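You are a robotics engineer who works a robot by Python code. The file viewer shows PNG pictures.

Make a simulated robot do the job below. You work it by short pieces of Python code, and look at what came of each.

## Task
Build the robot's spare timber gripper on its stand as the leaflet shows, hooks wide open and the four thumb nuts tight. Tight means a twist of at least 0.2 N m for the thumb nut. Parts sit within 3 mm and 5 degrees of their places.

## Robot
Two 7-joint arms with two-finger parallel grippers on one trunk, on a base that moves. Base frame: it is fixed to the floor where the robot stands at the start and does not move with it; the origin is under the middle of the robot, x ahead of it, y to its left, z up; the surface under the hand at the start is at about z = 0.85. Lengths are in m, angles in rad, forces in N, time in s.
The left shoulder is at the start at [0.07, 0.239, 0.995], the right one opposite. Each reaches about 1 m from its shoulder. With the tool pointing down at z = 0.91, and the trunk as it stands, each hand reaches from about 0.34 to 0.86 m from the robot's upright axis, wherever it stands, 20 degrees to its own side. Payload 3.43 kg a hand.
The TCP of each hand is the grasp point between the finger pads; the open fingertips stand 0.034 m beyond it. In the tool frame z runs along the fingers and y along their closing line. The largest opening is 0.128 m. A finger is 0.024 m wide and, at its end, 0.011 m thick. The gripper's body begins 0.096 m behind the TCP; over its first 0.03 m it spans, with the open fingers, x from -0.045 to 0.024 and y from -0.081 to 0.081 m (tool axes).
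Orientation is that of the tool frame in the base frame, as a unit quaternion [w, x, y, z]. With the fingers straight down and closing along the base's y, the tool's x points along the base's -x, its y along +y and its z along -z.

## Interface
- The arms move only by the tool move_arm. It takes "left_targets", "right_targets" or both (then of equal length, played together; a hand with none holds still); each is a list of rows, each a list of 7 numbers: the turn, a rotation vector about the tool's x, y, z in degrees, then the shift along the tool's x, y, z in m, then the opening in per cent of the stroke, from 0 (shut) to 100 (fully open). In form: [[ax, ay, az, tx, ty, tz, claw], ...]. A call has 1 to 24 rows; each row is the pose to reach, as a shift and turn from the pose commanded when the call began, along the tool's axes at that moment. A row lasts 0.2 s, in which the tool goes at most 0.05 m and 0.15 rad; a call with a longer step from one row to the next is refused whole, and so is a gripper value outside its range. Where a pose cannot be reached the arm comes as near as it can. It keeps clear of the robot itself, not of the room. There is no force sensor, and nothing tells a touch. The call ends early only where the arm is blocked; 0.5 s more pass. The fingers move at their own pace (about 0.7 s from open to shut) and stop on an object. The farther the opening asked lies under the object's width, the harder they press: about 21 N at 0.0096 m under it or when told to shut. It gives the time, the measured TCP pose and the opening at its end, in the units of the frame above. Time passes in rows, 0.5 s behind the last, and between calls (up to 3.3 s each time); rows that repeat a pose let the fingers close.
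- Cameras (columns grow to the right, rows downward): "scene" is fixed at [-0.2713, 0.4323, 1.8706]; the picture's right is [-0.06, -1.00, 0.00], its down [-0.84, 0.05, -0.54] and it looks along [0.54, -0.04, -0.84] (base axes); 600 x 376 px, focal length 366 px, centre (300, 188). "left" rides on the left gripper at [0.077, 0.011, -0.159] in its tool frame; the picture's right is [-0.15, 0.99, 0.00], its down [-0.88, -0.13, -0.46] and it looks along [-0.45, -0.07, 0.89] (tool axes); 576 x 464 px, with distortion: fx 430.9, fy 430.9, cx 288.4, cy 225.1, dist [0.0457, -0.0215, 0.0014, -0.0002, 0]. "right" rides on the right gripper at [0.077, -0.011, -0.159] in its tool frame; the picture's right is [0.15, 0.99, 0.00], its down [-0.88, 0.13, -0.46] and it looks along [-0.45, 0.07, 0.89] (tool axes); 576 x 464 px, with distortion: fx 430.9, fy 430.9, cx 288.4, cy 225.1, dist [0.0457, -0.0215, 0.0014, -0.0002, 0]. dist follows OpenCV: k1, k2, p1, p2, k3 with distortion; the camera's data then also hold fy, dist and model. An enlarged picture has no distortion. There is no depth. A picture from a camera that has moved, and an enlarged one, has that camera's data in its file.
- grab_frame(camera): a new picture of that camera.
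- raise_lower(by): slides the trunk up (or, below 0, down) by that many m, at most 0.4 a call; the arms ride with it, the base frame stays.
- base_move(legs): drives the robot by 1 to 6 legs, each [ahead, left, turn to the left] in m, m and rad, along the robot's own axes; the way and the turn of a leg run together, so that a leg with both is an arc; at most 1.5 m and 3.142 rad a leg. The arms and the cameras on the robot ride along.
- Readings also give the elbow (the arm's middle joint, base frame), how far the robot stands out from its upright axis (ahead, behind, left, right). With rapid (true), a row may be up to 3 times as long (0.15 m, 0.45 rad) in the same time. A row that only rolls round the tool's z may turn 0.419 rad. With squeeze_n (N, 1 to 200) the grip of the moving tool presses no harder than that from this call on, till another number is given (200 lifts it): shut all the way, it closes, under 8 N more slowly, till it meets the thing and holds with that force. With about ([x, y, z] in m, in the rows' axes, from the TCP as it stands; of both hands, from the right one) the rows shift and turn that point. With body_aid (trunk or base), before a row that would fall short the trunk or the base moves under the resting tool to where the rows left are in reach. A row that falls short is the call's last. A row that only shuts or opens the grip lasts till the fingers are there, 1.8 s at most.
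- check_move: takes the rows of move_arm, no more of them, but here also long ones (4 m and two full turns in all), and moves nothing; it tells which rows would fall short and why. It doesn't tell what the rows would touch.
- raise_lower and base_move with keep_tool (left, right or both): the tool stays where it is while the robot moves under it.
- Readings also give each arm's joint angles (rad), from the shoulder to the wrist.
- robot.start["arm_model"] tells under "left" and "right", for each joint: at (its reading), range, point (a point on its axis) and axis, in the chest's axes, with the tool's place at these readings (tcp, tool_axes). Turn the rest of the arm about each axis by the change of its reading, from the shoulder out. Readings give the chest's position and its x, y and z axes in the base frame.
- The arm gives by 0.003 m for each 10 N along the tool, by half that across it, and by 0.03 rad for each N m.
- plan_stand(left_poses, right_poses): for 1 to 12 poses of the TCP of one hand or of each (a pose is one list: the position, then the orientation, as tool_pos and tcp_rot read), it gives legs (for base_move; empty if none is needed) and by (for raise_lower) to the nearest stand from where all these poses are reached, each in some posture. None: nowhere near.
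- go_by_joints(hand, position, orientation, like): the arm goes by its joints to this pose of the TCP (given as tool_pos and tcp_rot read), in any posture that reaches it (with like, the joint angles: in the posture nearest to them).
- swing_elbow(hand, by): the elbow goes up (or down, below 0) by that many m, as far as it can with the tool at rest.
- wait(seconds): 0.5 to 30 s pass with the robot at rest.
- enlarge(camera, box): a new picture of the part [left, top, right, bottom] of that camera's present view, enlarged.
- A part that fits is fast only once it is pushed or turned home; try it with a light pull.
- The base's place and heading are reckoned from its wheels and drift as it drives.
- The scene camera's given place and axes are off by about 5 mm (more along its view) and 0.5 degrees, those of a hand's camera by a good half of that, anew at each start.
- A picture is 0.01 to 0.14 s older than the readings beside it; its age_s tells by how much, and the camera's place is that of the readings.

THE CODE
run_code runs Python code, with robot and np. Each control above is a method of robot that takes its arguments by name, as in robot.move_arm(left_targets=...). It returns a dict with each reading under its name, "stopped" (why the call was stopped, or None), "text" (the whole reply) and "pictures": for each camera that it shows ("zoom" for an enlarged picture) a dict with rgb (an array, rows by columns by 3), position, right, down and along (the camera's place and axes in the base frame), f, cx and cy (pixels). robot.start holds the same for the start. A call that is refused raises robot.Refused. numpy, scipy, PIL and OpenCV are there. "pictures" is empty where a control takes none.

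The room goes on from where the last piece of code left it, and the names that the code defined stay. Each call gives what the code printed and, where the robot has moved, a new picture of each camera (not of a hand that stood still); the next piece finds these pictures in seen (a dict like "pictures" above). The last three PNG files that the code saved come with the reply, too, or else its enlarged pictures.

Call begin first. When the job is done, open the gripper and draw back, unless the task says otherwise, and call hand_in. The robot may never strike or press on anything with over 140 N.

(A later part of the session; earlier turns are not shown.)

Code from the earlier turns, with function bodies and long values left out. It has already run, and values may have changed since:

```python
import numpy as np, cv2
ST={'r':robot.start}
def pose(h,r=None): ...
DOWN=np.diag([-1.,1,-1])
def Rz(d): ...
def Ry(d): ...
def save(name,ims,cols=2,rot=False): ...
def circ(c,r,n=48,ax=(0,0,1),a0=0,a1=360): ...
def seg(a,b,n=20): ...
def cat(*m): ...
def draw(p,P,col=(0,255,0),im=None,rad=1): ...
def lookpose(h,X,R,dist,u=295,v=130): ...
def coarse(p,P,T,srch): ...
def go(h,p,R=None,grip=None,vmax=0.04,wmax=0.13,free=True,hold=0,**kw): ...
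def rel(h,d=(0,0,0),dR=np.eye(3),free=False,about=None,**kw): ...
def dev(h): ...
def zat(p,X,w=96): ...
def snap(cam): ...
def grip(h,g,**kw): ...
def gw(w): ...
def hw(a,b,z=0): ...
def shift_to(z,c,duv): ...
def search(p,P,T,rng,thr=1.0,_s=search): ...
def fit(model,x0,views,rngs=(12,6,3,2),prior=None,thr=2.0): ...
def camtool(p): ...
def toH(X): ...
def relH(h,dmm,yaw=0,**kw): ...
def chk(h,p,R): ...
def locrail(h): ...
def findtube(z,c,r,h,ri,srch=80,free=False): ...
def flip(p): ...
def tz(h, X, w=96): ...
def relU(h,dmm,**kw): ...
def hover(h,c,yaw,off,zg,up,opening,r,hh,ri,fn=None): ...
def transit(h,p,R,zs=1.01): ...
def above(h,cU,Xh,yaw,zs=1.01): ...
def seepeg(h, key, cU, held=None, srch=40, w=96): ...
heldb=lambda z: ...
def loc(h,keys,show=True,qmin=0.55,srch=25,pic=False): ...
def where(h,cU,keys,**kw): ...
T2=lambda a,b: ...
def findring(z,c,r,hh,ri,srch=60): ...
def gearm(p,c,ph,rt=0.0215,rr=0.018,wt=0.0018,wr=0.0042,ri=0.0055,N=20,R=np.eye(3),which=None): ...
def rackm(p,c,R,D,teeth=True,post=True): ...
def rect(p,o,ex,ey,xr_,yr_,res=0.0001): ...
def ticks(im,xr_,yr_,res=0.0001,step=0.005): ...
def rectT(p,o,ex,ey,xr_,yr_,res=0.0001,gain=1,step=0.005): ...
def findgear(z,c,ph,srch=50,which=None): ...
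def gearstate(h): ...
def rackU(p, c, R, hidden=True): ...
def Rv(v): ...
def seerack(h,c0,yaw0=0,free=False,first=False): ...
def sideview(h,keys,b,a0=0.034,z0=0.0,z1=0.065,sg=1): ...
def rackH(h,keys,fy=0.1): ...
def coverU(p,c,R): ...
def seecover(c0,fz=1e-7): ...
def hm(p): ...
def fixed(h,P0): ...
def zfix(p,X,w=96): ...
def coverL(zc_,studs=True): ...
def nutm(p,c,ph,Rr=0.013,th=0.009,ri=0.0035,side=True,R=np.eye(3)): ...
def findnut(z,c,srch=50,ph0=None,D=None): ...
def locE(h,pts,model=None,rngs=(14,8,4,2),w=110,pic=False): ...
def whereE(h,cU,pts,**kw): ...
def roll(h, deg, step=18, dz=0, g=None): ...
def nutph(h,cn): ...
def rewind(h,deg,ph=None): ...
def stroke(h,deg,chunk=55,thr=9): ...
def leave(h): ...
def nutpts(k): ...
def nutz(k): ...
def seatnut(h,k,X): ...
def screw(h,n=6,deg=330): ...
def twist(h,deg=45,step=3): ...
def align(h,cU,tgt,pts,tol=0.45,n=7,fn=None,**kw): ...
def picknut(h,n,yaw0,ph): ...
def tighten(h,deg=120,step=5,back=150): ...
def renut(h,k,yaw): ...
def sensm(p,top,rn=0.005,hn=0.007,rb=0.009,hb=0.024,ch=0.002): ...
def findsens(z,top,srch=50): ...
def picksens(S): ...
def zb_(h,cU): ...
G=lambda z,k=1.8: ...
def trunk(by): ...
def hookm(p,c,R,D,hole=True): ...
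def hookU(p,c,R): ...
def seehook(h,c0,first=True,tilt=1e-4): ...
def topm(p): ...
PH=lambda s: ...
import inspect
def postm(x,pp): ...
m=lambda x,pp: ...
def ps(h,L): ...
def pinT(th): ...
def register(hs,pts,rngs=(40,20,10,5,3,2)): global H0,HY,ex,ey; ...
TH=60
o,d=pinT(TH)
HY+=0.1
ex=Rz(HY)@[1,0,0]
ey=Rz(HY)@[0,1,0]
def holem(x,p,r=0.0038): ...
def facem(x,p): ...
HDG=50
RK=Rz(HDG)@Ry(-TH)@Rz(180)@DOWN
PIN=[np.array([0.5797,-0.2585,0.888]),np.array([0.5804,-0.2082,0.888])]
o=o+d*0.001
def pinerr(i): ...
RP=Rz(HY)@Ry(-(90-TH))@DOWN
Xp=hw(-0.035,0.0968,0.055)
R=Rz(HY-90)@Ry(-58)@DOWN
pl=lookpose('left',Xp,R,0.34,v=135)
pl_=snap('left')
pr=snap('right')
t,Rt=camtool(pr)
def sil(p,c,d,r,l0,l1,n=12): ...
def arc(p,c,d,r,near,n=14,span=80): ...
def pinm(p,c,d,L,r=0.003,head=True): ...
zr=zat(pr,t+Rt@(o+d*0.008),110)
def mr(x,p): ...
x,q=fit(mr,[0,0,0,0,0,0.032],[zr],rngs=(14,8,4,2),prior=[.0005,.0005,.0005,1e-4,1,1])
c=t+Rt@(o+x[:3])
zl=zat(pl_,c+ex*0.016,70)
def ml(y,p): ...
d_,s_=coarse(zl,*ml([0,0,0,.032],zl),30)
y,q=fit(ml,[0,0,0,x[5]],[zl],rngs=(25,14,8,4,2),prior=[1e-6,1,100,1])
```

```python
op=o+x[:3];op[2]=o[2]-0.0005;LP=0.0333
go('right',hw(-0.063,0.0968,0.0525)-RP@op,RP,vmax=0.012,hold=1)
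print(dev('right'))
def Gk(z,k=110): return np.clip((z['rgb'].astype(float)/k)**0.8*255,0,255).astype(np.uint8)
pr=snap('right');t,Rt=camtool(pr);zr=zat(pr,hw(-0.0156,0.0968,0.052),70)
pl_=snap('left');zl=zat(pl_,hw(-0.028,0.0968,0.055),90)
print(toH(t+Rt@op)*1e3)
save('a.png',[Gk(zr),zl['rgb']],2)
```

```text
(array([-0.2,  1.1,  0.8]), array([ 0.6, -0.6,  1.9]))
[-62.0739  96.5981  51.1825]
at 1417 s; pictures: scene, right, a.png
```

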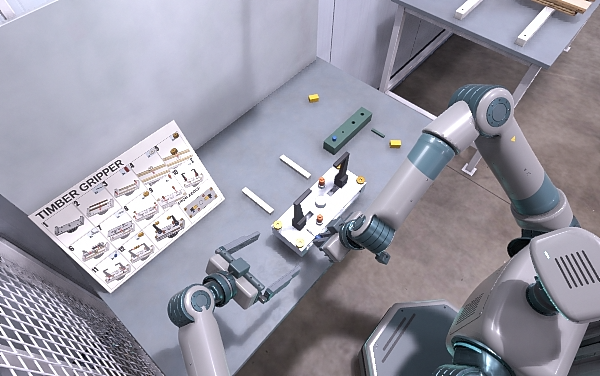

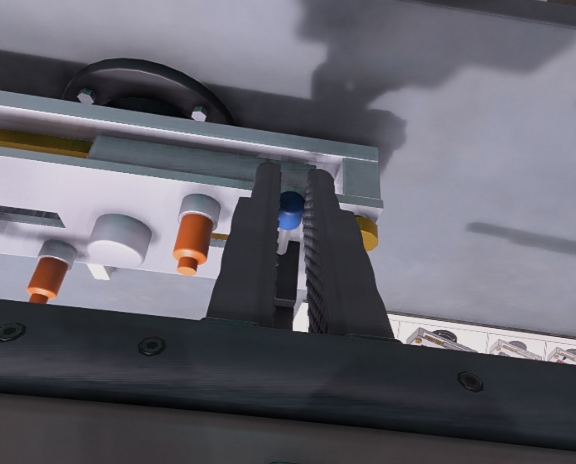

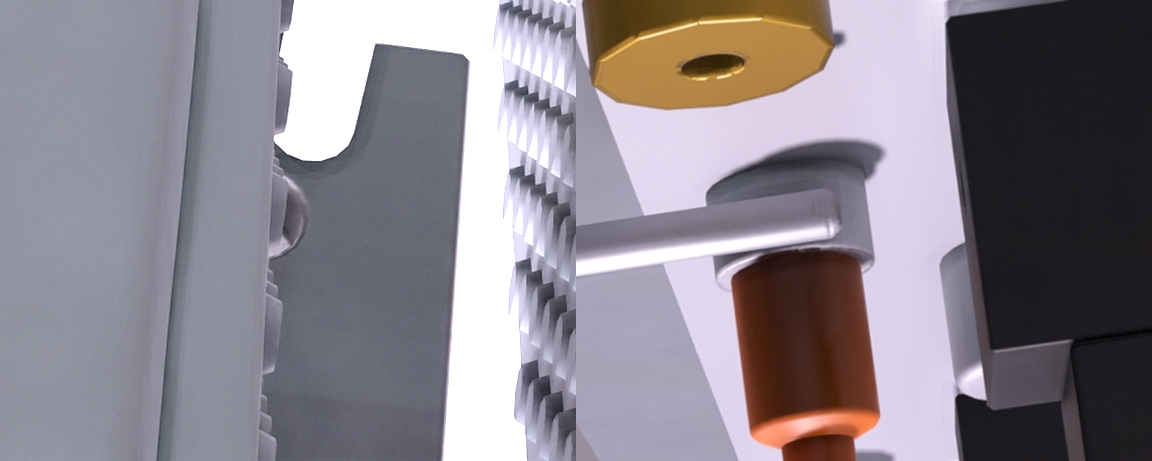

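```python
SH=0.0148;HZ=0.0157
def slvR(p,c):   # c: hole centre on the front face
    f=lambda b,zz:c+ey*b+[0,0,zz-HZ]
    return cat(seg(f(0.005,0),f(SH-.001,0),14),seg(f(SH,0.001),f(SH,0.038),24),seg(f(0.002,0.0393),f(SH-.001,0.0393),10))
def slvL(p,c):
    f=lambda a,zz:c+ey*SH+ex*a+[0,0,zz-HZ]
    return cat(seg(f(0.001,0),f(0.028,0),20),seg(f(0.0296,0.001),f(0.0296,0.038),20),seg(f(0.001,0.0394),f(0.008,0.0394),6),seg(f(0,0.001)-ey*0.0296,f(0,0.038)-ey*0.0296,20))
def fit2(z,model,c0,rngs=(24,14,8,4,2),thr=1.0):
    m=lambda x,p:model(p,c0+z['right']*x[0]+z['down']*x[1])
    x,q=fit(m,[0,0],[z],rngs=rngs,thr=thr);return c0+z['right']*x[0]+z['down']*x[1],q
def tipoff(b,useL=True,pic=True):
    c0=hw(-0.0156,b,0.052);pr=snap('right');t,Rt=camtool(pr);dd=Rt@d;tip0=t+Rt@op+dd*LP
    zr=zat(pr,c0+[0,0,0.002],96);cR,q1=fit2(zr,slvR,c0)
    ims=[draw(zr,np.vstack([slvR(zr,cR)[0],circ(cR,0.0038,30,ax=ex)[0],circ(tip0-dd*0.0012,0.003,20,ax=dd)[0]]),im=Gk(zr))]
    A=[];B=[]
    def add(pp,vec,at):
        v=at-pp['position'];v/=np.linalg.norm(v);Pm=np.eye(3)-np.outer(v,v);A.append(Pm);B.append(Pm@vec)
    add(zr,cR-tip0,c0);q2=q3=None
    if useL:
        pL=snap('left');zl=zat(pL,c0+ex*0.008+ey*0.01+[0,0,0.004],100);cL,q2=fit2(zl,slvL,c0)
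        zt=zat(pL,tip0-dd*0.008,60)
        tm=lambda p,c:cat(sil(p,c,dd,0.003,-0.02,-0.002),seg(c+[0,0,-.0014],c+[0,0,.0014],8))
        tL,q3=fit2(zt,tm,tip0+(cL-c0)-(cR-c0)*0,rngs=(30,16,8,4,2));add(zl,cL-tL,c0)
        ims+=[draw(zl,slvL(zl,cL)[0],im=Gk(zl,160)),draw(zt,tm(zt,tL)[0])]
    else: A.append(np.outer(ex,ex)*0.3);B.append(0.3*ex*((c0-tip0)@ex))
    e,res_,_,_=np.linalg.lstsq(np.vstack(A),np.concatenate(B),rcond=None);e=Rz(HY).T@e*1e3
    print('hole-tip',np.round(e,2),'res',np.round(np.sqrt(res_)*1e3,2),q1,q2,q3,'tip',np.round(toH(tip0)*1e3,1),dev('right'))
    if pic: save('a.png',ims,3)
    return e
e=tipoff(0.0968)
```

```text
hole-tip [11.62  0.82  0.29] res [0.74] (0.42, 0.48) (0.39, 0.79) (0.3, 0.81) tip [-28.8  96.7  51.2] (array([-0.2,  1.1,  0.8]), array([ 0.6, -0.6,  1.9]))
at 1417 s; pictures: a.png
```

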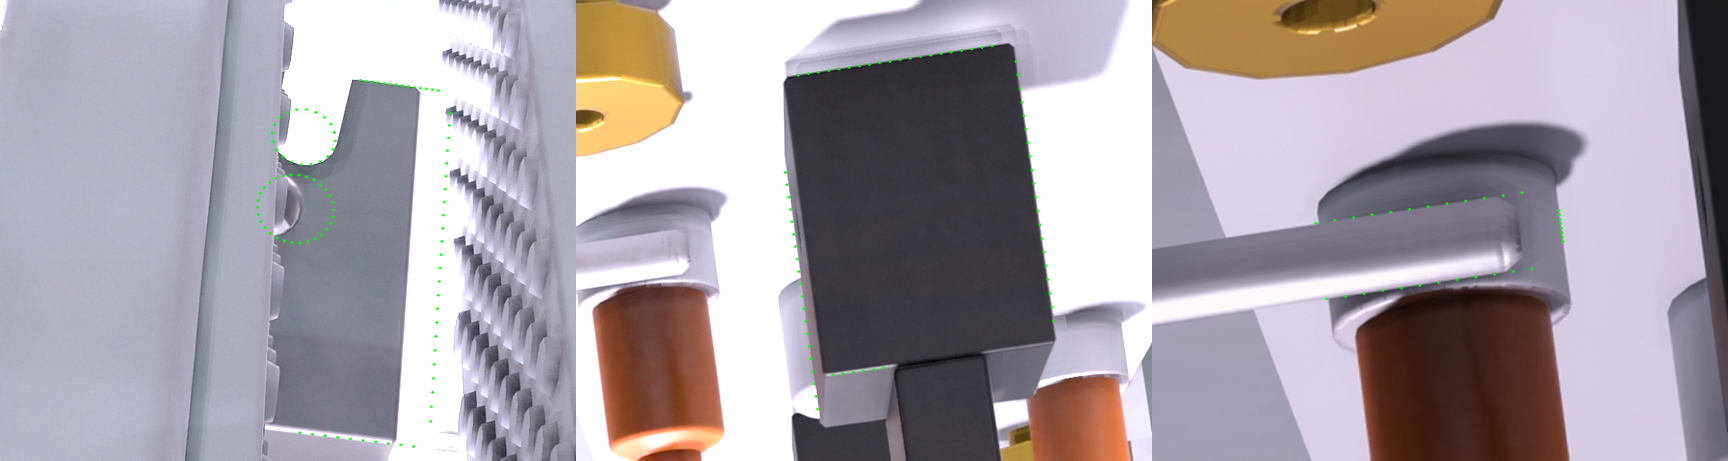

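```python
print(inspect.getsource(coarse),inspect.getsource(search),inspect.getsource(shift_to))
DH={'R':-ey*0.003,'L':np.zeros(3),'T':np.zeros(3)}
def tipoff(b,useL=True,pic=True):
    c0=hw(-0.0156,b,0.052);pr=snap('right');t,Rt=camtool(pr);dd=Rt@d;tip0=t+Rt@op+dd*LP
    zr=zat(pr,c0+[0,0,0.002],96);cR,q1=fit2(zr,slvR,c0+DH['R'],rngs=(30,16,8,4,2))
    ims=[draw(zr,np.vstack([slvR(zr,cR)[0],circ(cR,0.0038,30,ax=ex)[0],circ(tip0-dd*0.0012,0.003,20,ax=dd)[0]]),im=Gk(zr))]
    A=[];B=[]
    def add(pp,vec,at):
        v=at-pp['position'];v/=np.linalg.norm(v);Pm=np.eye(3)-np.outer(v,v);A.append(Pm);B.append(Pm@vec)
    add(zr,cR-tip0,c0);q2=q3=None
    if useL:
        pL=snap('left');zl=zat(pL,c0+ex*0.008+ey*0.01+[0,0,0.004],100);cL,q2=fit2(zl,slvL,c0)
        zt=zat(pL,tip0-dd*0.008,60)
        tm=lambda p,c:cat(sil(p,c,dd,0.003,-0.02,-0.002),seg(c+[0,0,-.0014],c+[0,0,.0014],8))
        tL,q3=fit2(zt,tm,tip0,rngs=(20,12,8,4,2));add(zl,cL-tL,c0);print(np.round((tL-tip0)*1e3,1),np.round((cL-c0)*1e3,1))
        ims+=[draw(zl,slvL(zl,cL)[0],im=Gk(zl,160)),draw(zt,tm(zt,tL)[0])]
    else: A.append(np.outer(ex,ex)*0.3);B.append(0.3*ex*((c0-tip0)@ex))
    e,res_,_,_=np.linalg.lstsq(np.vstack(A),np.concatenate(B),rcond=None);e=Rz(HY).T@e*1e3
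    print('hole-tip',np.round(e,2),'res',np.round(np.sqrt(res_)*1e3,2),q1,q2,q3,'tip',np.round(toH(tip0)*1e3,1),dev('right'))
    if pic: save('a.png',ims,3)
    return e
e=tipoff(0.0968)
```

```text
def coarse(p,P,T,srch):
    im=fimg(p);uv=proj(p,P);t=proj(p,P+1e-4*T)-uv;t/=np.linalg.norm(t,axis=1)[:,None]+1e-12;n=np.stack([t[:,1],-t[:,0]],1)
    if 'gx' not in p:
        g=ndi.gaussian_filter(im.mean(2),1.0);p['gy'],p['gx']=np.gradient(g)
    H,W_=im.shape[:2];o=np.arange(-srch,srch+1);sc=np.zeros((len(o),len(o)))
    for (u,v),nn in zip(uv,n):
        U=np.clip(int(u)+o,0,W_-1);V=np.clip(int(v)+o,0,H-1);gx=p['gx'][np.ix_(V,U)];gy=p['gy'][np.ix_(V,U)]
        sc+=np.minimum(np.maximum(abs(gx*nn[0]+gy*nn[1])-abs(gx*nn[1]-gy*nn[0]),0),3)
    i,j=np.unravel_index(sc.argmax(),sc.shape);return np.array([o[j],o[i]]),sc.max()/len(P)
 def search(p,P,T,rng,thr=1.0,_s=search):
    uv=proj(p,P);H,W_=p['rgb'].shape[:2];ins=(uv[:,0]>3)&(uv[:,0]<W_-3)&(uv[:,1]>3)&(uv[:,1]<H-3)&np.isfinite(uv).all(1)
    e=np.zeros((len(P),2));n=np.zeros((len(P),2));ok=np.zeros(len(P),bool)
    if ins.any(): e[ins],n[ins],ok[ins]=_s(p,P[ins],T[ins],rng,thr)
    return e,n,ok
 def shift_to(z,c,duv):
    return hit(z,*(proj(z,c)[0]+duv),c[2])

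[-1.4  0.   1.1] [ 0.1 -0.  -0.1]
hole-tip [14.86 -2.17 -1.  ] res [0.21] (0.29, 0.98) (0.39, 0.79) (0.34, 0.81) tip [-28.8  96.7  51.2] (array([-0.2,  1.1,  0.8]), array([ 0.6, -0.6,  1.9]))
at 1417 s; pictures: a.png
```

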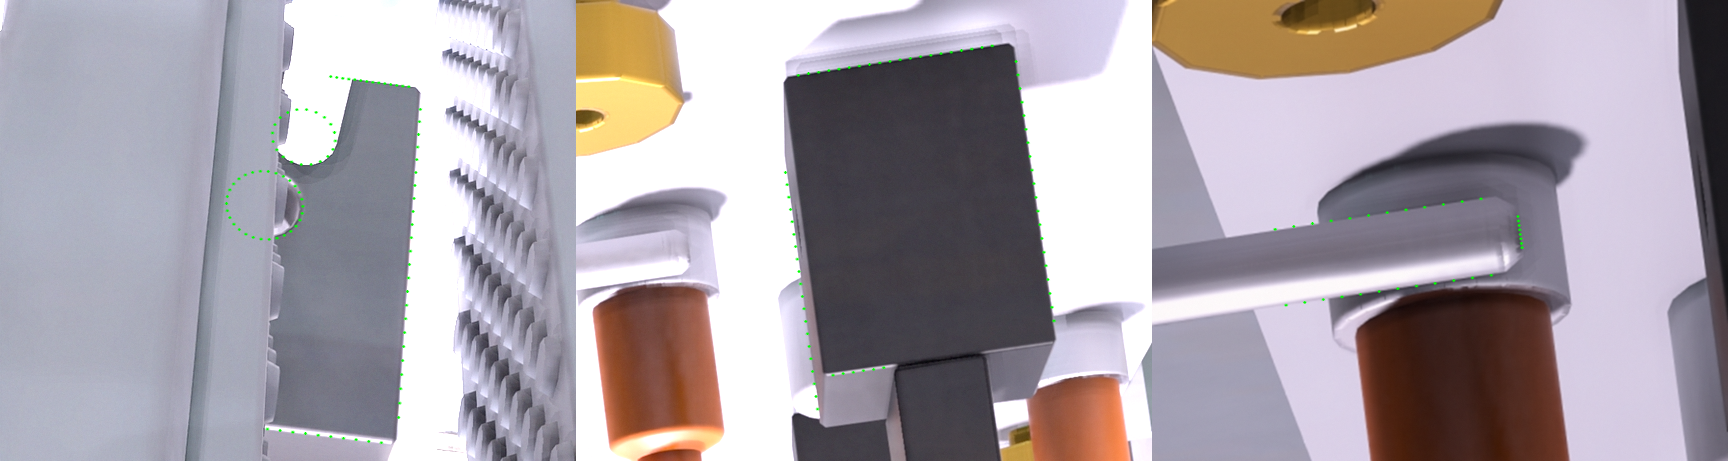

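```python
relH('right',[e[0]-3,e[1],e[2]],vmax=0.004,hold=1)
DH['R']=-ey*0.0022
e=tipoff(0.0968)
```

```text
[ 0.6 -0.  -0.3] [ 0.1  0.  -0.1]
hole-tip [ 2.81 -0.04  0.11] res [0.17] (0.41, 0.83) (0.42, 0.77) (0.38, 0.84) tip [-18.8  94.9  51.6] (array([-0.3,  0.8,  0.2]), array([-1.1,  0.1,  1.4]))
at 1418 s; pictures: scene, right, a.png
```

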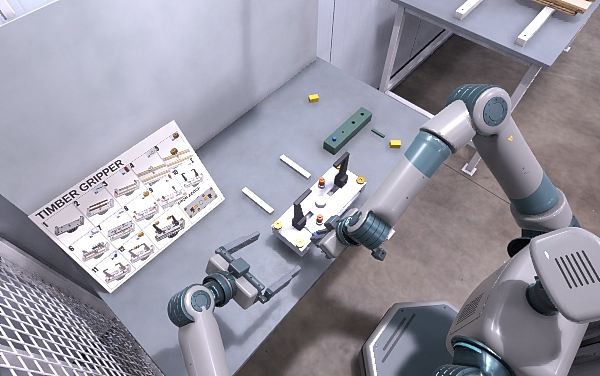

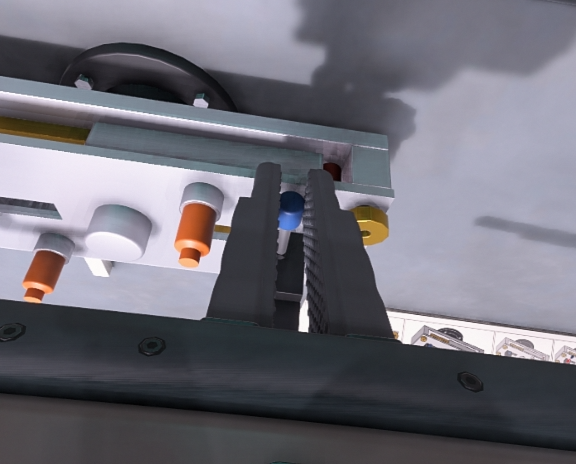

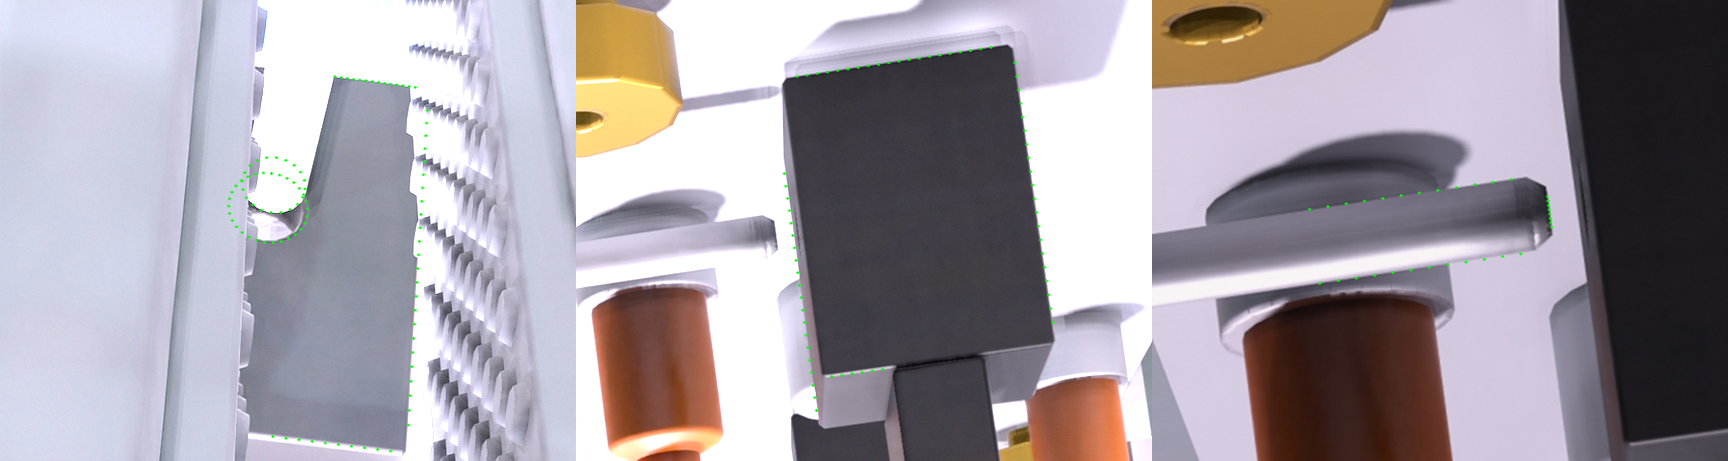

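```python
def devH(h):
    a,b=dev(h);return np.round(Rz(HY).T@a,1),np.round(Rz(HY).T@b,1)
tr=0
while tr<33:
    relH('right',[3,0,0],vmax=0.003);tr+=3
    print(tr,devH('right'))
    if devH('right')[0][0]<-2.8: break
pL=snap('left');zl=zat(pL,hw(-0.012,0.0968,0.055),110)
save('a.png',[zl['rgb']],1)
```

```text
3 (array([-0.4, -0.4,  0.8]), array([-1.1,  0.1,  1.4]))
6 (array([0.4, 0.5, 0. ]), array([-1.1,  0.1,  1.4]))
9 (array([ 0.9,  0.6, -0.1]), array([-2.1, -2.1,  2. ]))
12 (array([ 0.7, -0.4,  0.1]), array([-2.1, -2.1,  2. ]))
15 (array([ 1.6, -0.5,  1.3]), array([-1.3, -0.3,  2.2]))
18 (array([-0.4, -0.3,  0.2]), array([-1.5,  4.4,  1.3]))
21 (array([-0.5, -0.7,  0.4]), array([-1.1,  1.6,  4.1]))
24 (array([-0.2, -0.3,  1. ]), array([2.3, 4.9, 4.3]))
27 (array([ 0.7,  1.6, -0.1]), array([-0.2,  3.9,  3.6]))
30 (array([0.3, 0.3, 0. ]), array([-0.2,  3.9,  3.6]))
33 (array([ 1.3, -0.1,  0.2]), array([-0.2,  3.9,  3.6]))
at 1426 s; pictures: scene, right, a.png
```

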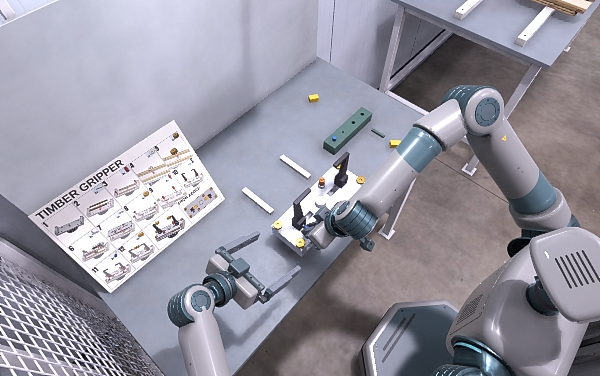

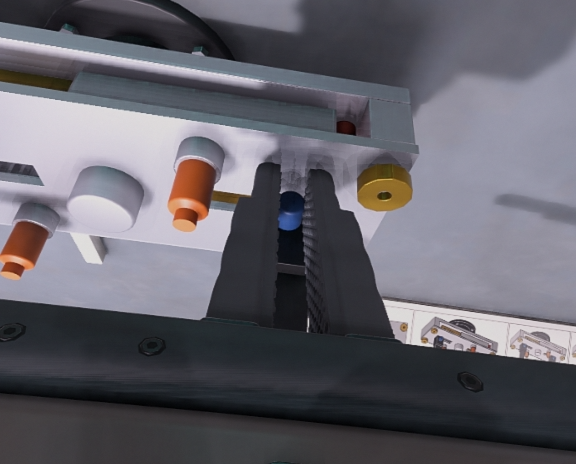

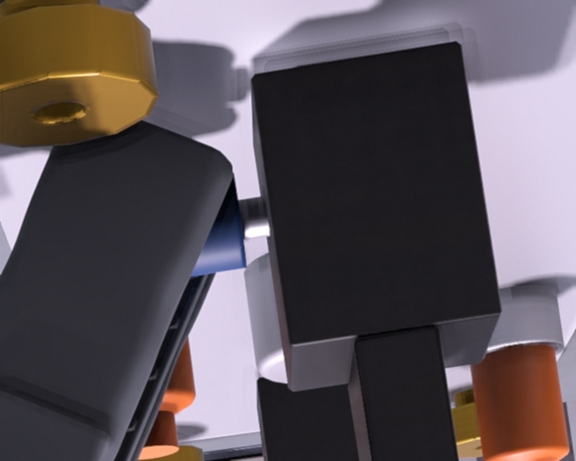

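```python
ims=[]
for i in range(8):
    relH('right',[1.3,0,0],vmax=0.003);tr+=1.3
    print(round(tr,1),devH('right'),ST['r']['right_grip_width'])
    if i in (2,4): pL=snap('left');ims.append(zat(pL,hw(-0.012,0.0968,0.055),90)['rgb'])
    if devH('right')[0][0]<-3.3: break
pL=snap('left');ims.append(zat(pL,hw(-0.012,0.0968,0.055),90)['rgb'])
save('a.png',ims,3)
```

```text
34.3 (array([ 0. , -1. , -0.5]), array([1.7, 3.1, 4.1])) 0.0127
35.6 (array([ 1.5,  0.2, -1. ]), array([-3.7, -1. ,  0.8])) 0.0127
36.9 (array([ 0.8,  0.1, -1.1]), array([-1.1,  0.1,  1.4])) 0.0127
38.2 (array([-0.2,  1.4,  0. ]), array([-1.1,  0.1,  1.4])) 0.0127
39.5 (array([-1.1,  0.3,  1.9]), array([-3.4,  1. ,  2.7])) 0.0127
40.8 (array([-1.7,  0.3,  1.9]), array([-3.4,  1. ,  2.7])) 0.0127
42.1 (array([-2. , -2.5,  0.2]), array([-1.2,  6.4,  3.3])) 0.0127
43.4 (array([-3.1, -2.4,  0.2]), array([-0.5,  8.2,  3.5])) 0.0127
at 1429 s; pictures: scene, right, a.png
```

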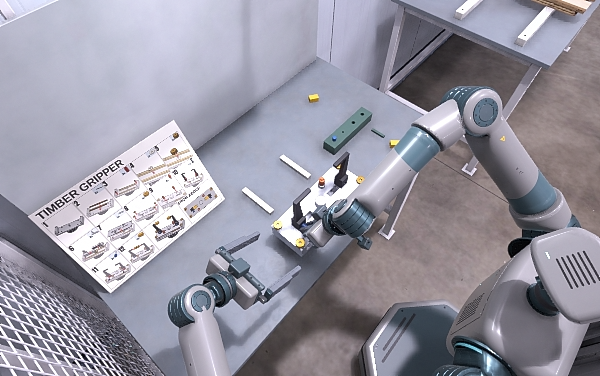

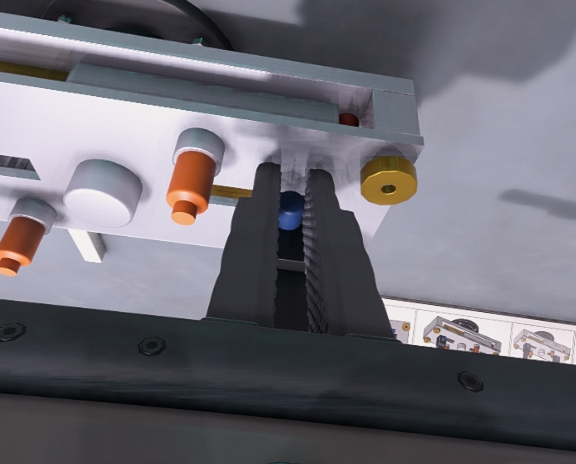

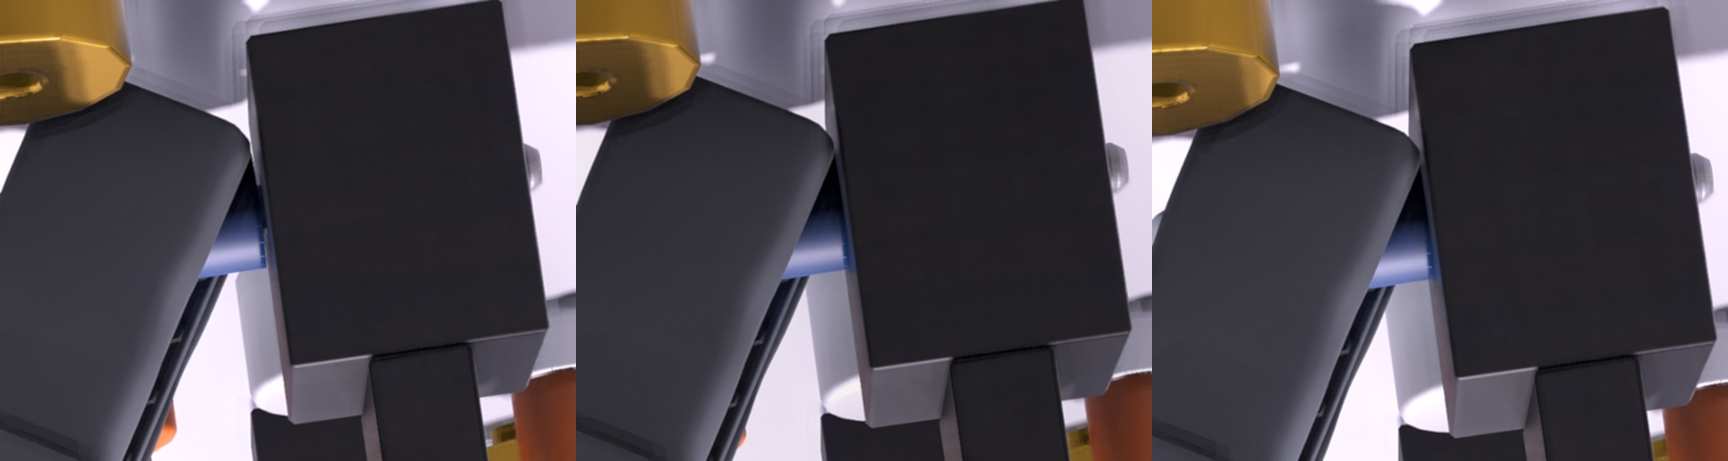

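```python
ims=[]
def lookpin(b,w=90):
    pL=snap('left');return zat(pL,hw(-0.008,b,0.055),w)['rgb']
relH('right',[-4.5,0,0],vmax=0.003);print(devH('right'));ims.append(lookpin(0.0968))
for i in range(3):
    relH('right',[-1.0,0,0],vmax=0.003);print(devH('right'))
    if i>0: ims.append(lookpin(0.0968))
save('a.png',ims,3)
```

```text
(array([ 1.2, -2.5,  0.1]), array([-0.2,  3.9,  3.6]))
(array([-0. ,  0.5,  0.3]), array([-1.8, -0.1,  3.9]))
(array([0.9, 0.5, 0.3]), array([-1.8, -0.1,  3.9]))
(array([-0.6,  1.5, -0.3]), array([-1.8, -0.1,  3.9]))
at 1433 s; pictures: scene, right, a.png
```

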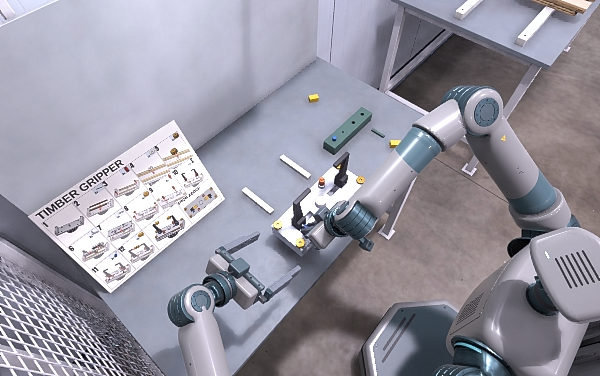

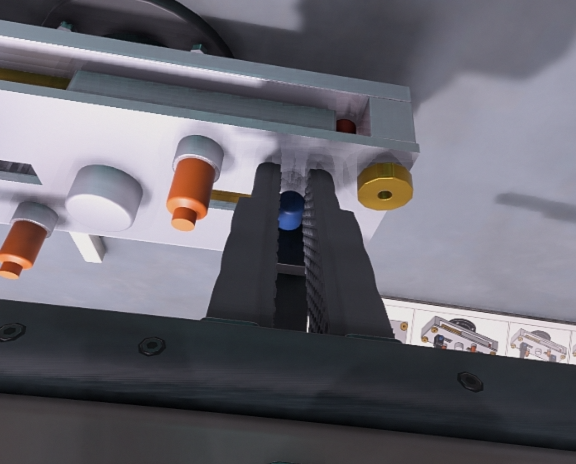

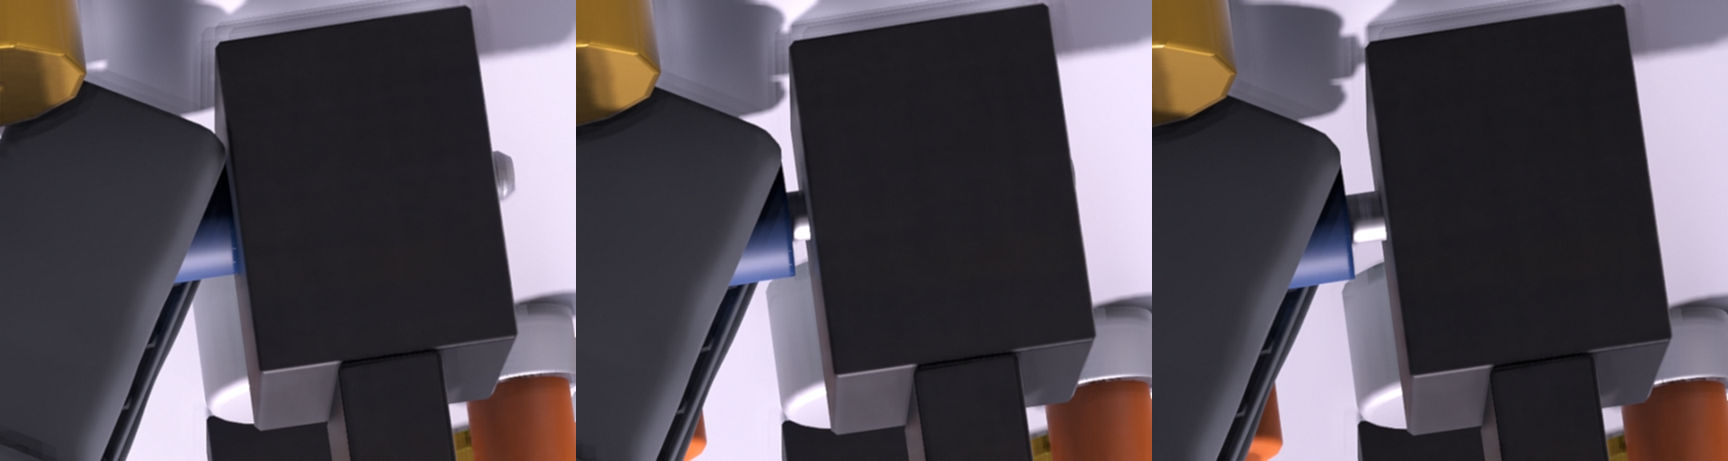

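```python
ims=[]
for i in range(10):
    relH('right',[1.5,0,0],vmax=0.003)
    print(devH('right'),ST['r']['right_grip_width'])
    if devH('right')[0][0]<-4.2: break
ims.append(lookpin(0.0968,60))
pr=snap('right');t,Rt=camtool(pr);zr=zat(pr,t+Rt@o,96)
ims.append(Gk(zr))
save('a.png',ims,2)
```

```text
(array([ 0.5,  1.4, -0.5]), array([0.2, 1.1, 6.4])) 0.0127
(array([-0.3,  1. ,  1.2]), array([-2.6,  2.9,  2.9])) 0.0127
(array([-0.7, -0.2,  0.6]), array([-2.6,  2.9,  2.9])) 0.0127
(array([-2.1, -0. ,  0.6]), array([-2. ,  4.6,  3.1])) 0.0127
(array([-3.6, -0.1,  0.7]), array([-3.8,  5.3,  2.6])) 0.0127
(array([-5. , -0.2,  0.8]), array([-0.3, 10.2,  5.5])) 0.0127
at 1435 s; pictures: scene, right, a.png
```

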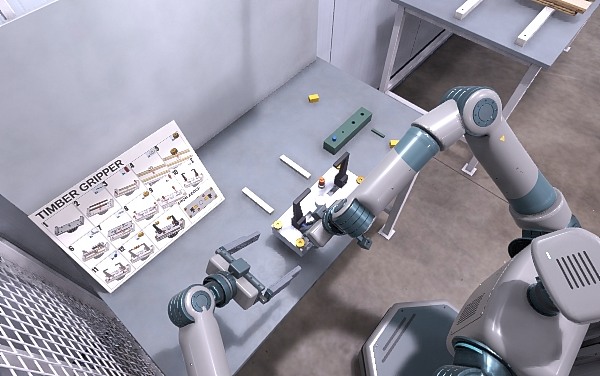

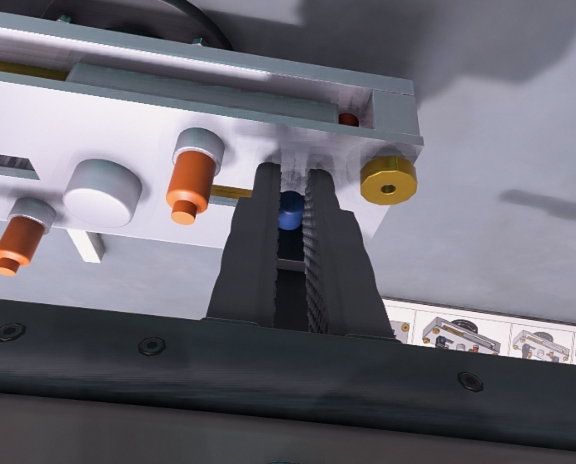

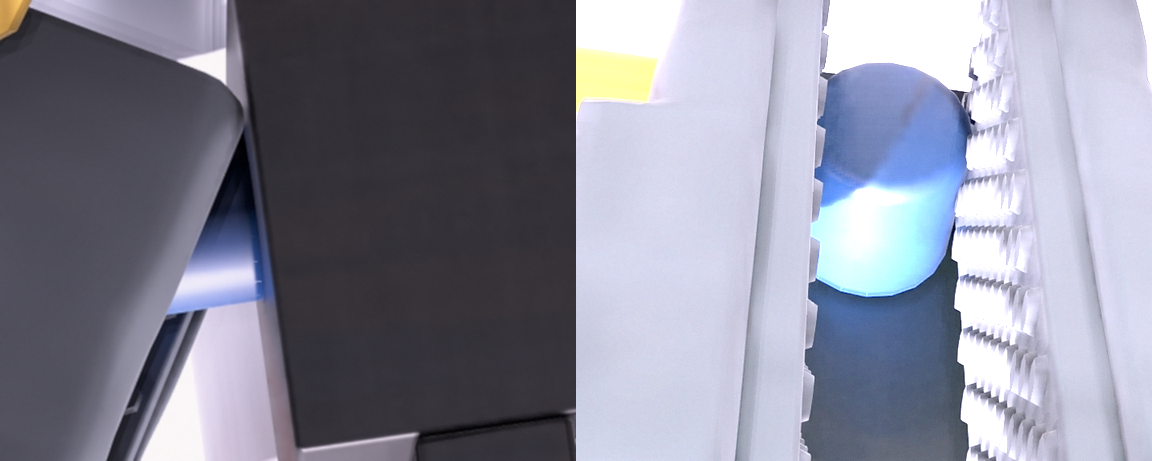

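```python
ims=[]
relH('right',[-3.5,0,0],vmax=0.003);print(devH('right'))
print(grip('right',gw(0.019)))
ims.append(lookpin(0.0968,70))
relH('right',[-5,0,0],vmax=0.003,hold=1);print(devH('right'))
print(grip('right',0),devH('right'))
ims.append(lookpin(0.0968,70))
for i in range(6):
    relH('right',[1.3,0,0],vmax=0.003)
    print(devH('right'),ST['r']['right_grip_width'])
    if devH('right')[0][0]<-4.0: break
ims.append(lookpin(0.0968,70))
save('a.png',ims,3)
```

```text
(array([-1.6, -0.1,  0.7]), array([-2. ,  4.6,  3.1]))
0.0188
(array([ 1.5, -0.7, -0.5]), array([3.2, 0.4, 2.6]))
0.0128 (array([ 0.3, -1.2,  0.3]), array([4.5, 1.5, 7.6]))
(array([-0.3, -0.6, -1. ]), array([1.4, 1.2, 2.1])) 0.0128
(array([-1.5, -0.6, -0.9]), array([2.8, 4.7, 2.5])) 0.0128
(array([-2.6, -0.6, -0.8]), array([2. , 7.7, 1.5])) 0.0128
(array([-3.9, -0.7, -0.8]), array([0.2, 8.5, 1. ])) 0.0128
(array([-5.1, -0.6, -0.7]), array([ 0.4, 10.5,  3. ])) 0.0128
at 1440 s; pictures: scene, a.png
```

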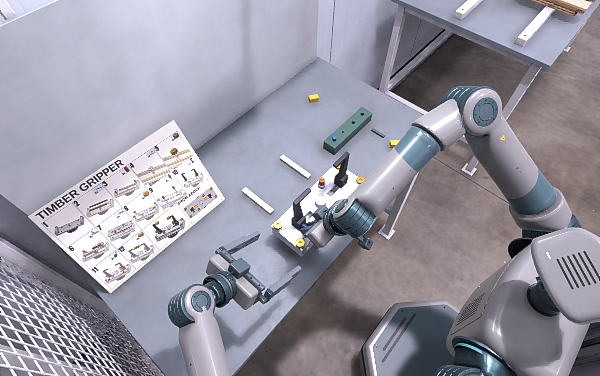

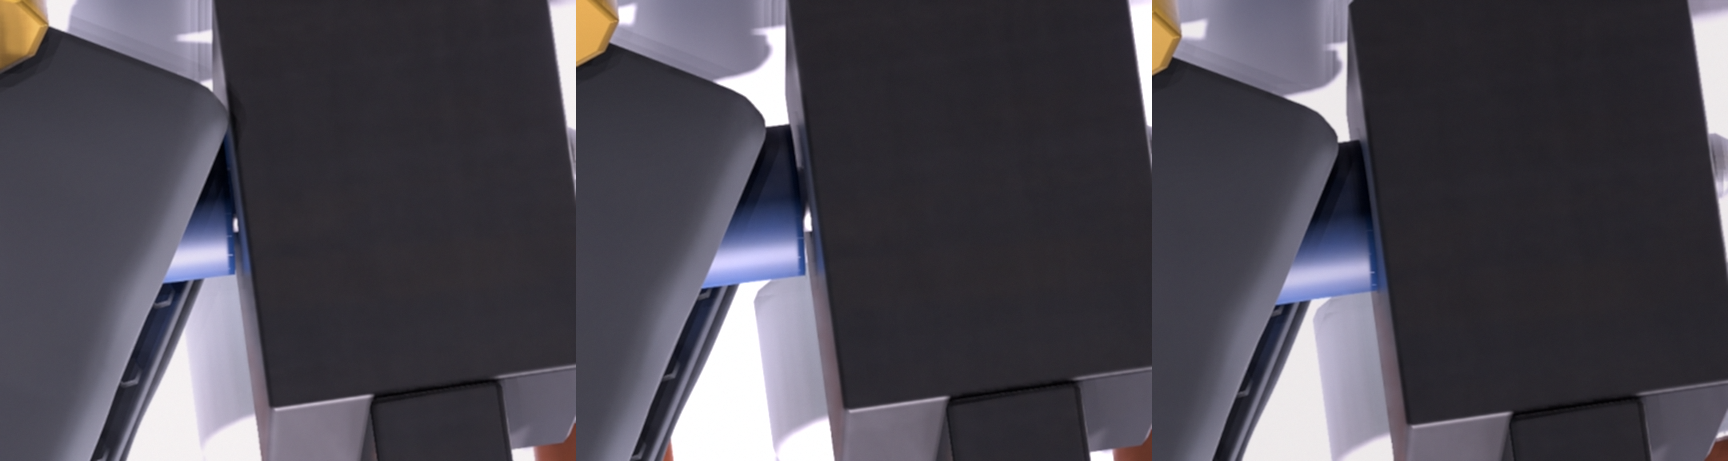

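```python
ims=[]
relH('right',[-2.5,0,0],vmax=0.003);print(devH('right'))
ims.append(lookpin(0.0968,90))
print(grip('right',gw(0.019)),devH('right'))
ims.append(lookpin(0.0968,90))
relH('right',[-5,0,0],vmax=0.003,hold=1);print(devH('right'))
ims.append(lookpin(0.0968,90))
save('a.png',ims,3)
```

```text
(array([-2.7, -0.5, -0.8]), array([-0.3,  8.7,  2.8]))
0.0189 (array([-0.1,  0.5, -1. ]), array([0.7, 3.5, 0. ]))
(array([ 0.6, -0.2, -0.8]), array([-0.8,  4.7, -1.2]))
at 1442 s; pictures: scene, right, a.png
```

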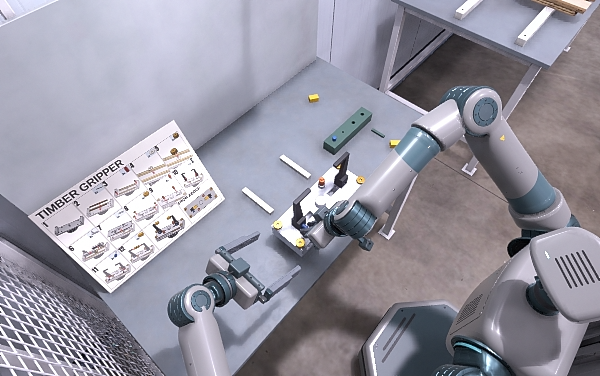

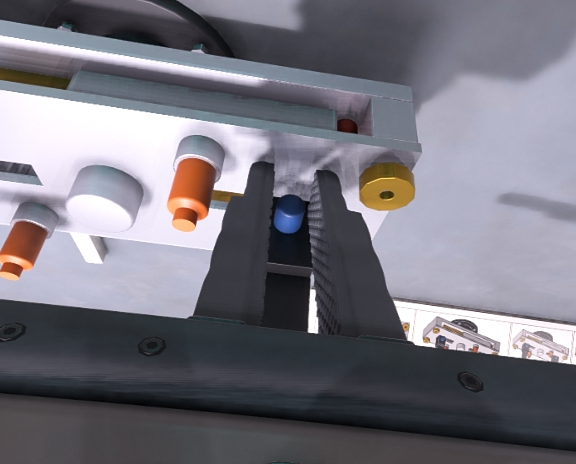

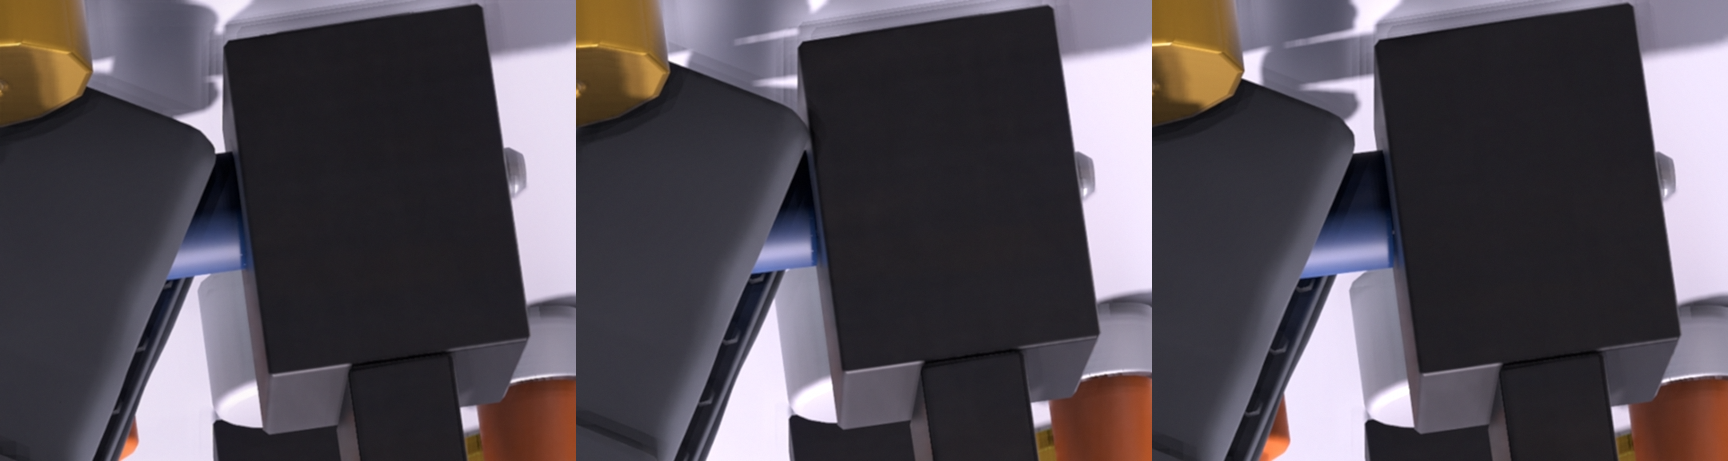

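```python
ims=[]
relH('right',[2.0,0,0],vmax=0.003,hold=1)
print(grip('right',0,squeeze_n=2),devH('right'));print(grip('right',0),devH('right'))
ims.append(lookpin(0.0968,90))
for i in range(2):
    relH('right',[-1.5,0,0],vmax=0.003,hold=1);print(devH('right'),ST['r']['right_grip_width'])
    ims.append(lookpin(0.0968,90))
save('a.png',ims,3)
```

```text
0.0137 (array([ 0.3, -0.1, -1. ]), array([ 0.6, -0.6,  1.9]))
0.0137 (array([ 0.3, -0.1, -1. ]), array([-0.4,  1.9,  1.6]))
(array([ 1.5, -0.5,  0.1]), array([-1.1,  0.1,  1.4])) 0.0137
(array([ 0.4,  0.8, -0.2]), array([-0.7, -0.1, -0.4])) 0.0137
at 1446 s; pictures: scene, right, a.png
```

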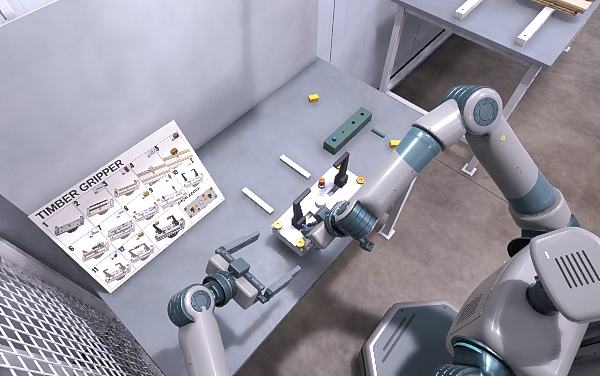

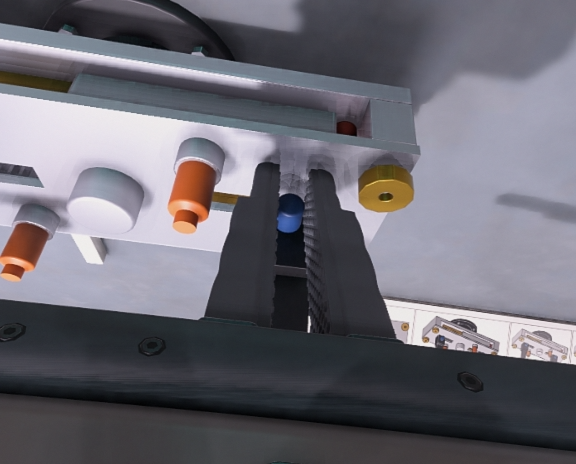

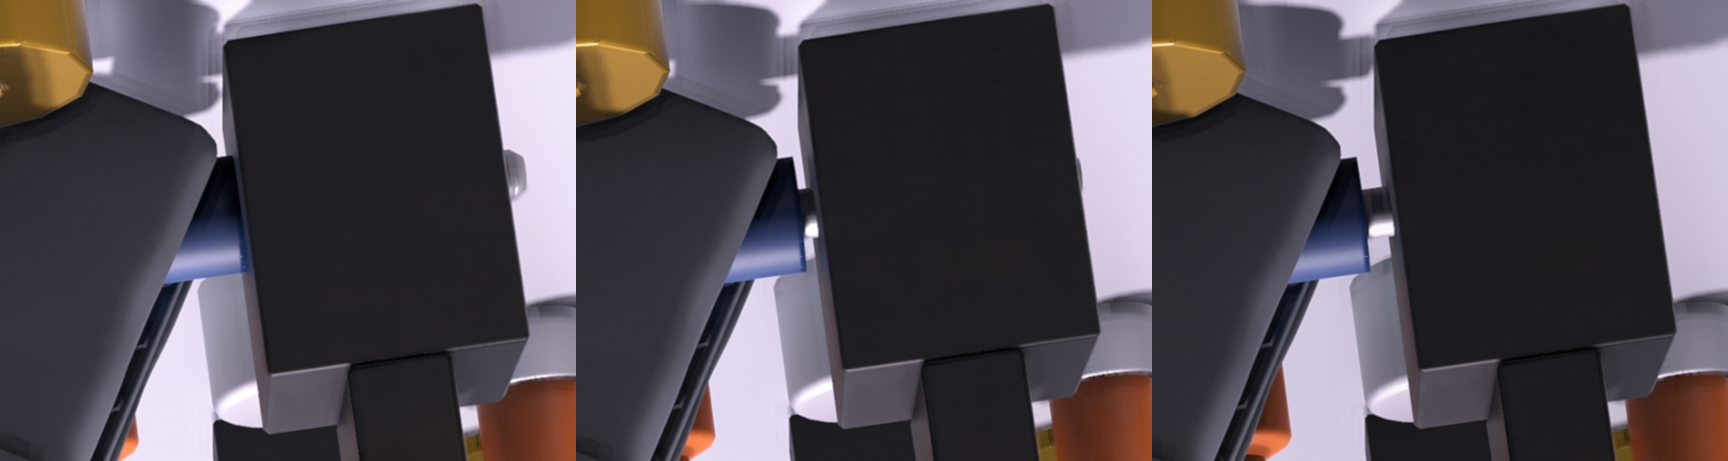

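```python
ims=[]
print(grip('right',0,squeeze_n=200))
for i in range(8):
    relH('right',[1.5,0,0],vmax=0.003)
    print(devH('right'),ST['r']['right_grip_width'])
    if devH('right')[0][0]<-3.6: break
relH('right',[-2.0,0,0],vmax=0.003);print(devH('right'))
print(grip('right',gw(0.022)),devH('right'))
ims.append(lookpin(0.0968,90))
relH('right',[-12,0,2],vmax=0.004);relH('right',[-25,0,25],vmax=0.012,hold=1)
ims.append(lookpin(0.0968,90))
pr=snap('right');ims.append(Gk(zat(pr,hw(-0.02,0.095,0.052),110),160))
save('a.png',ims,3)
```

```text
0.0126
(array([-0.2, -0.6, -1.3]), array([-2.2,  2.7,  1.1])) 0.0126
(array([ 0.7, -0.3, -0.2]), array([-2.2,  2.7,  1.1])) 0.0126
(array([-0.7, -0.2, -0.1]), array([-1.5,  4.4,  1.3])) 0.0126
(array([-2.1, -0.1,  0. ]), array([-0.6,  6.7,  0.8])) 0.0126
(array([-3.6, -0.2,  0. ]), array([-1.6,  9.2,  0.5])) 0.0126
(array([-5. , -0.1,  0.1]), array([-1.6,  9.2,  0.5])) 0.0126
(array([-2.9, -0. ,  0.1]), array([-1.6,  9.2,  0.5]))
0.0218 (array([-1.9,  2.1, -1.8]), array([-4.1,  8.1, -0.2]))
at 1452 s; pictures: scene, right, a.png
```

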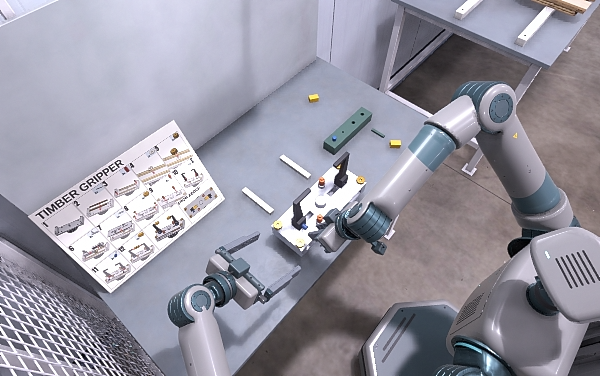

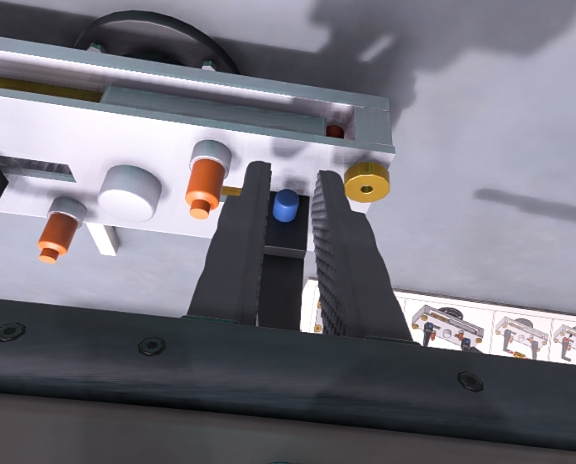

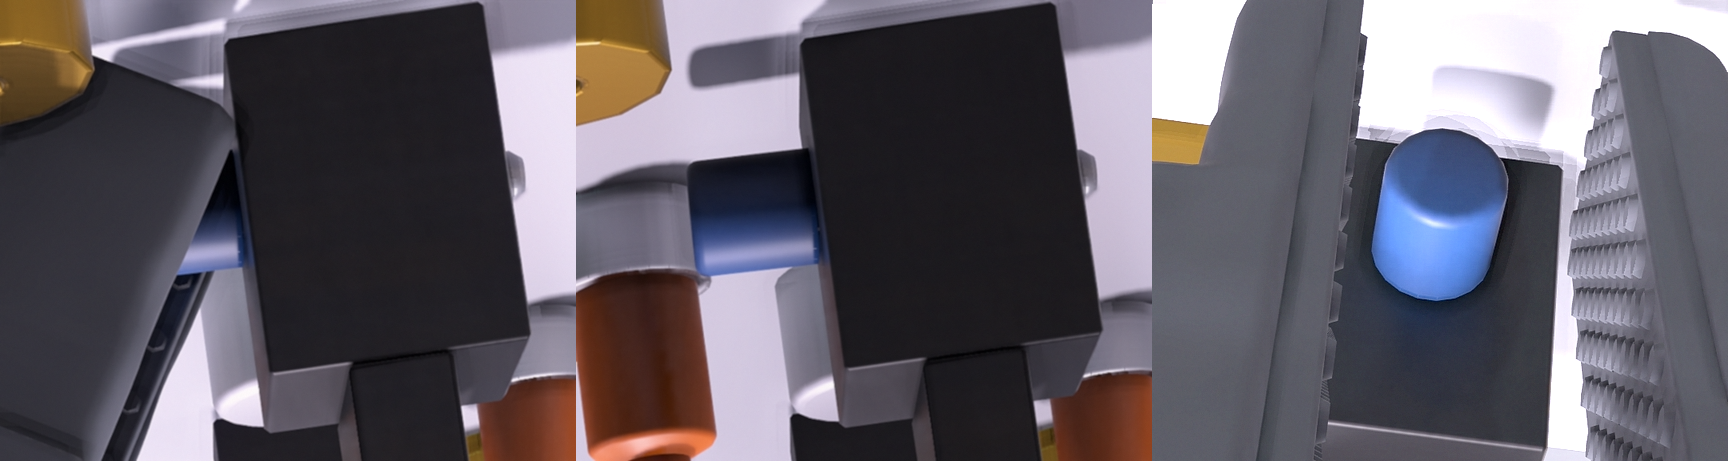

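```python
go('right',hw(-0.11,0.095,0.22),RP)
go('right',hw(-0.11,-0.15,0.24),Rz(HY)@DOWN)
go('right',[0.42,-0.28,1.13],Rz(0)@DOWN,grip=gw(0.03))
roll('right',HDG-180)
o,d=pinT(TH);o=o+d*0.0022
PIN[1]=np.array([0.580,-0.2100,0.888])
tp=PIN[1]+[0,0,0.05]-RK@o
go('right',tp+[0,0,0.04],RK)
go('right',tp-[0,0,0.025],RK,vmax=0.02,hold=1)
print(ST['r']['right_joint angles'])
e,R=pinerr(1)
```

```text
[1.972, 0.96, -2.023, 1.724, -0.963, 0.408, -0.461]
err [  0.99  -0.81 -24.14] side 1.36 6.99 14.84 (0.24, 0.81) (array([0.9, 0.9, 0.5]), array([2.6, 1.3, 0.9]))
at 1465 s; pictures: scene, right, 3219_zoom.png
```

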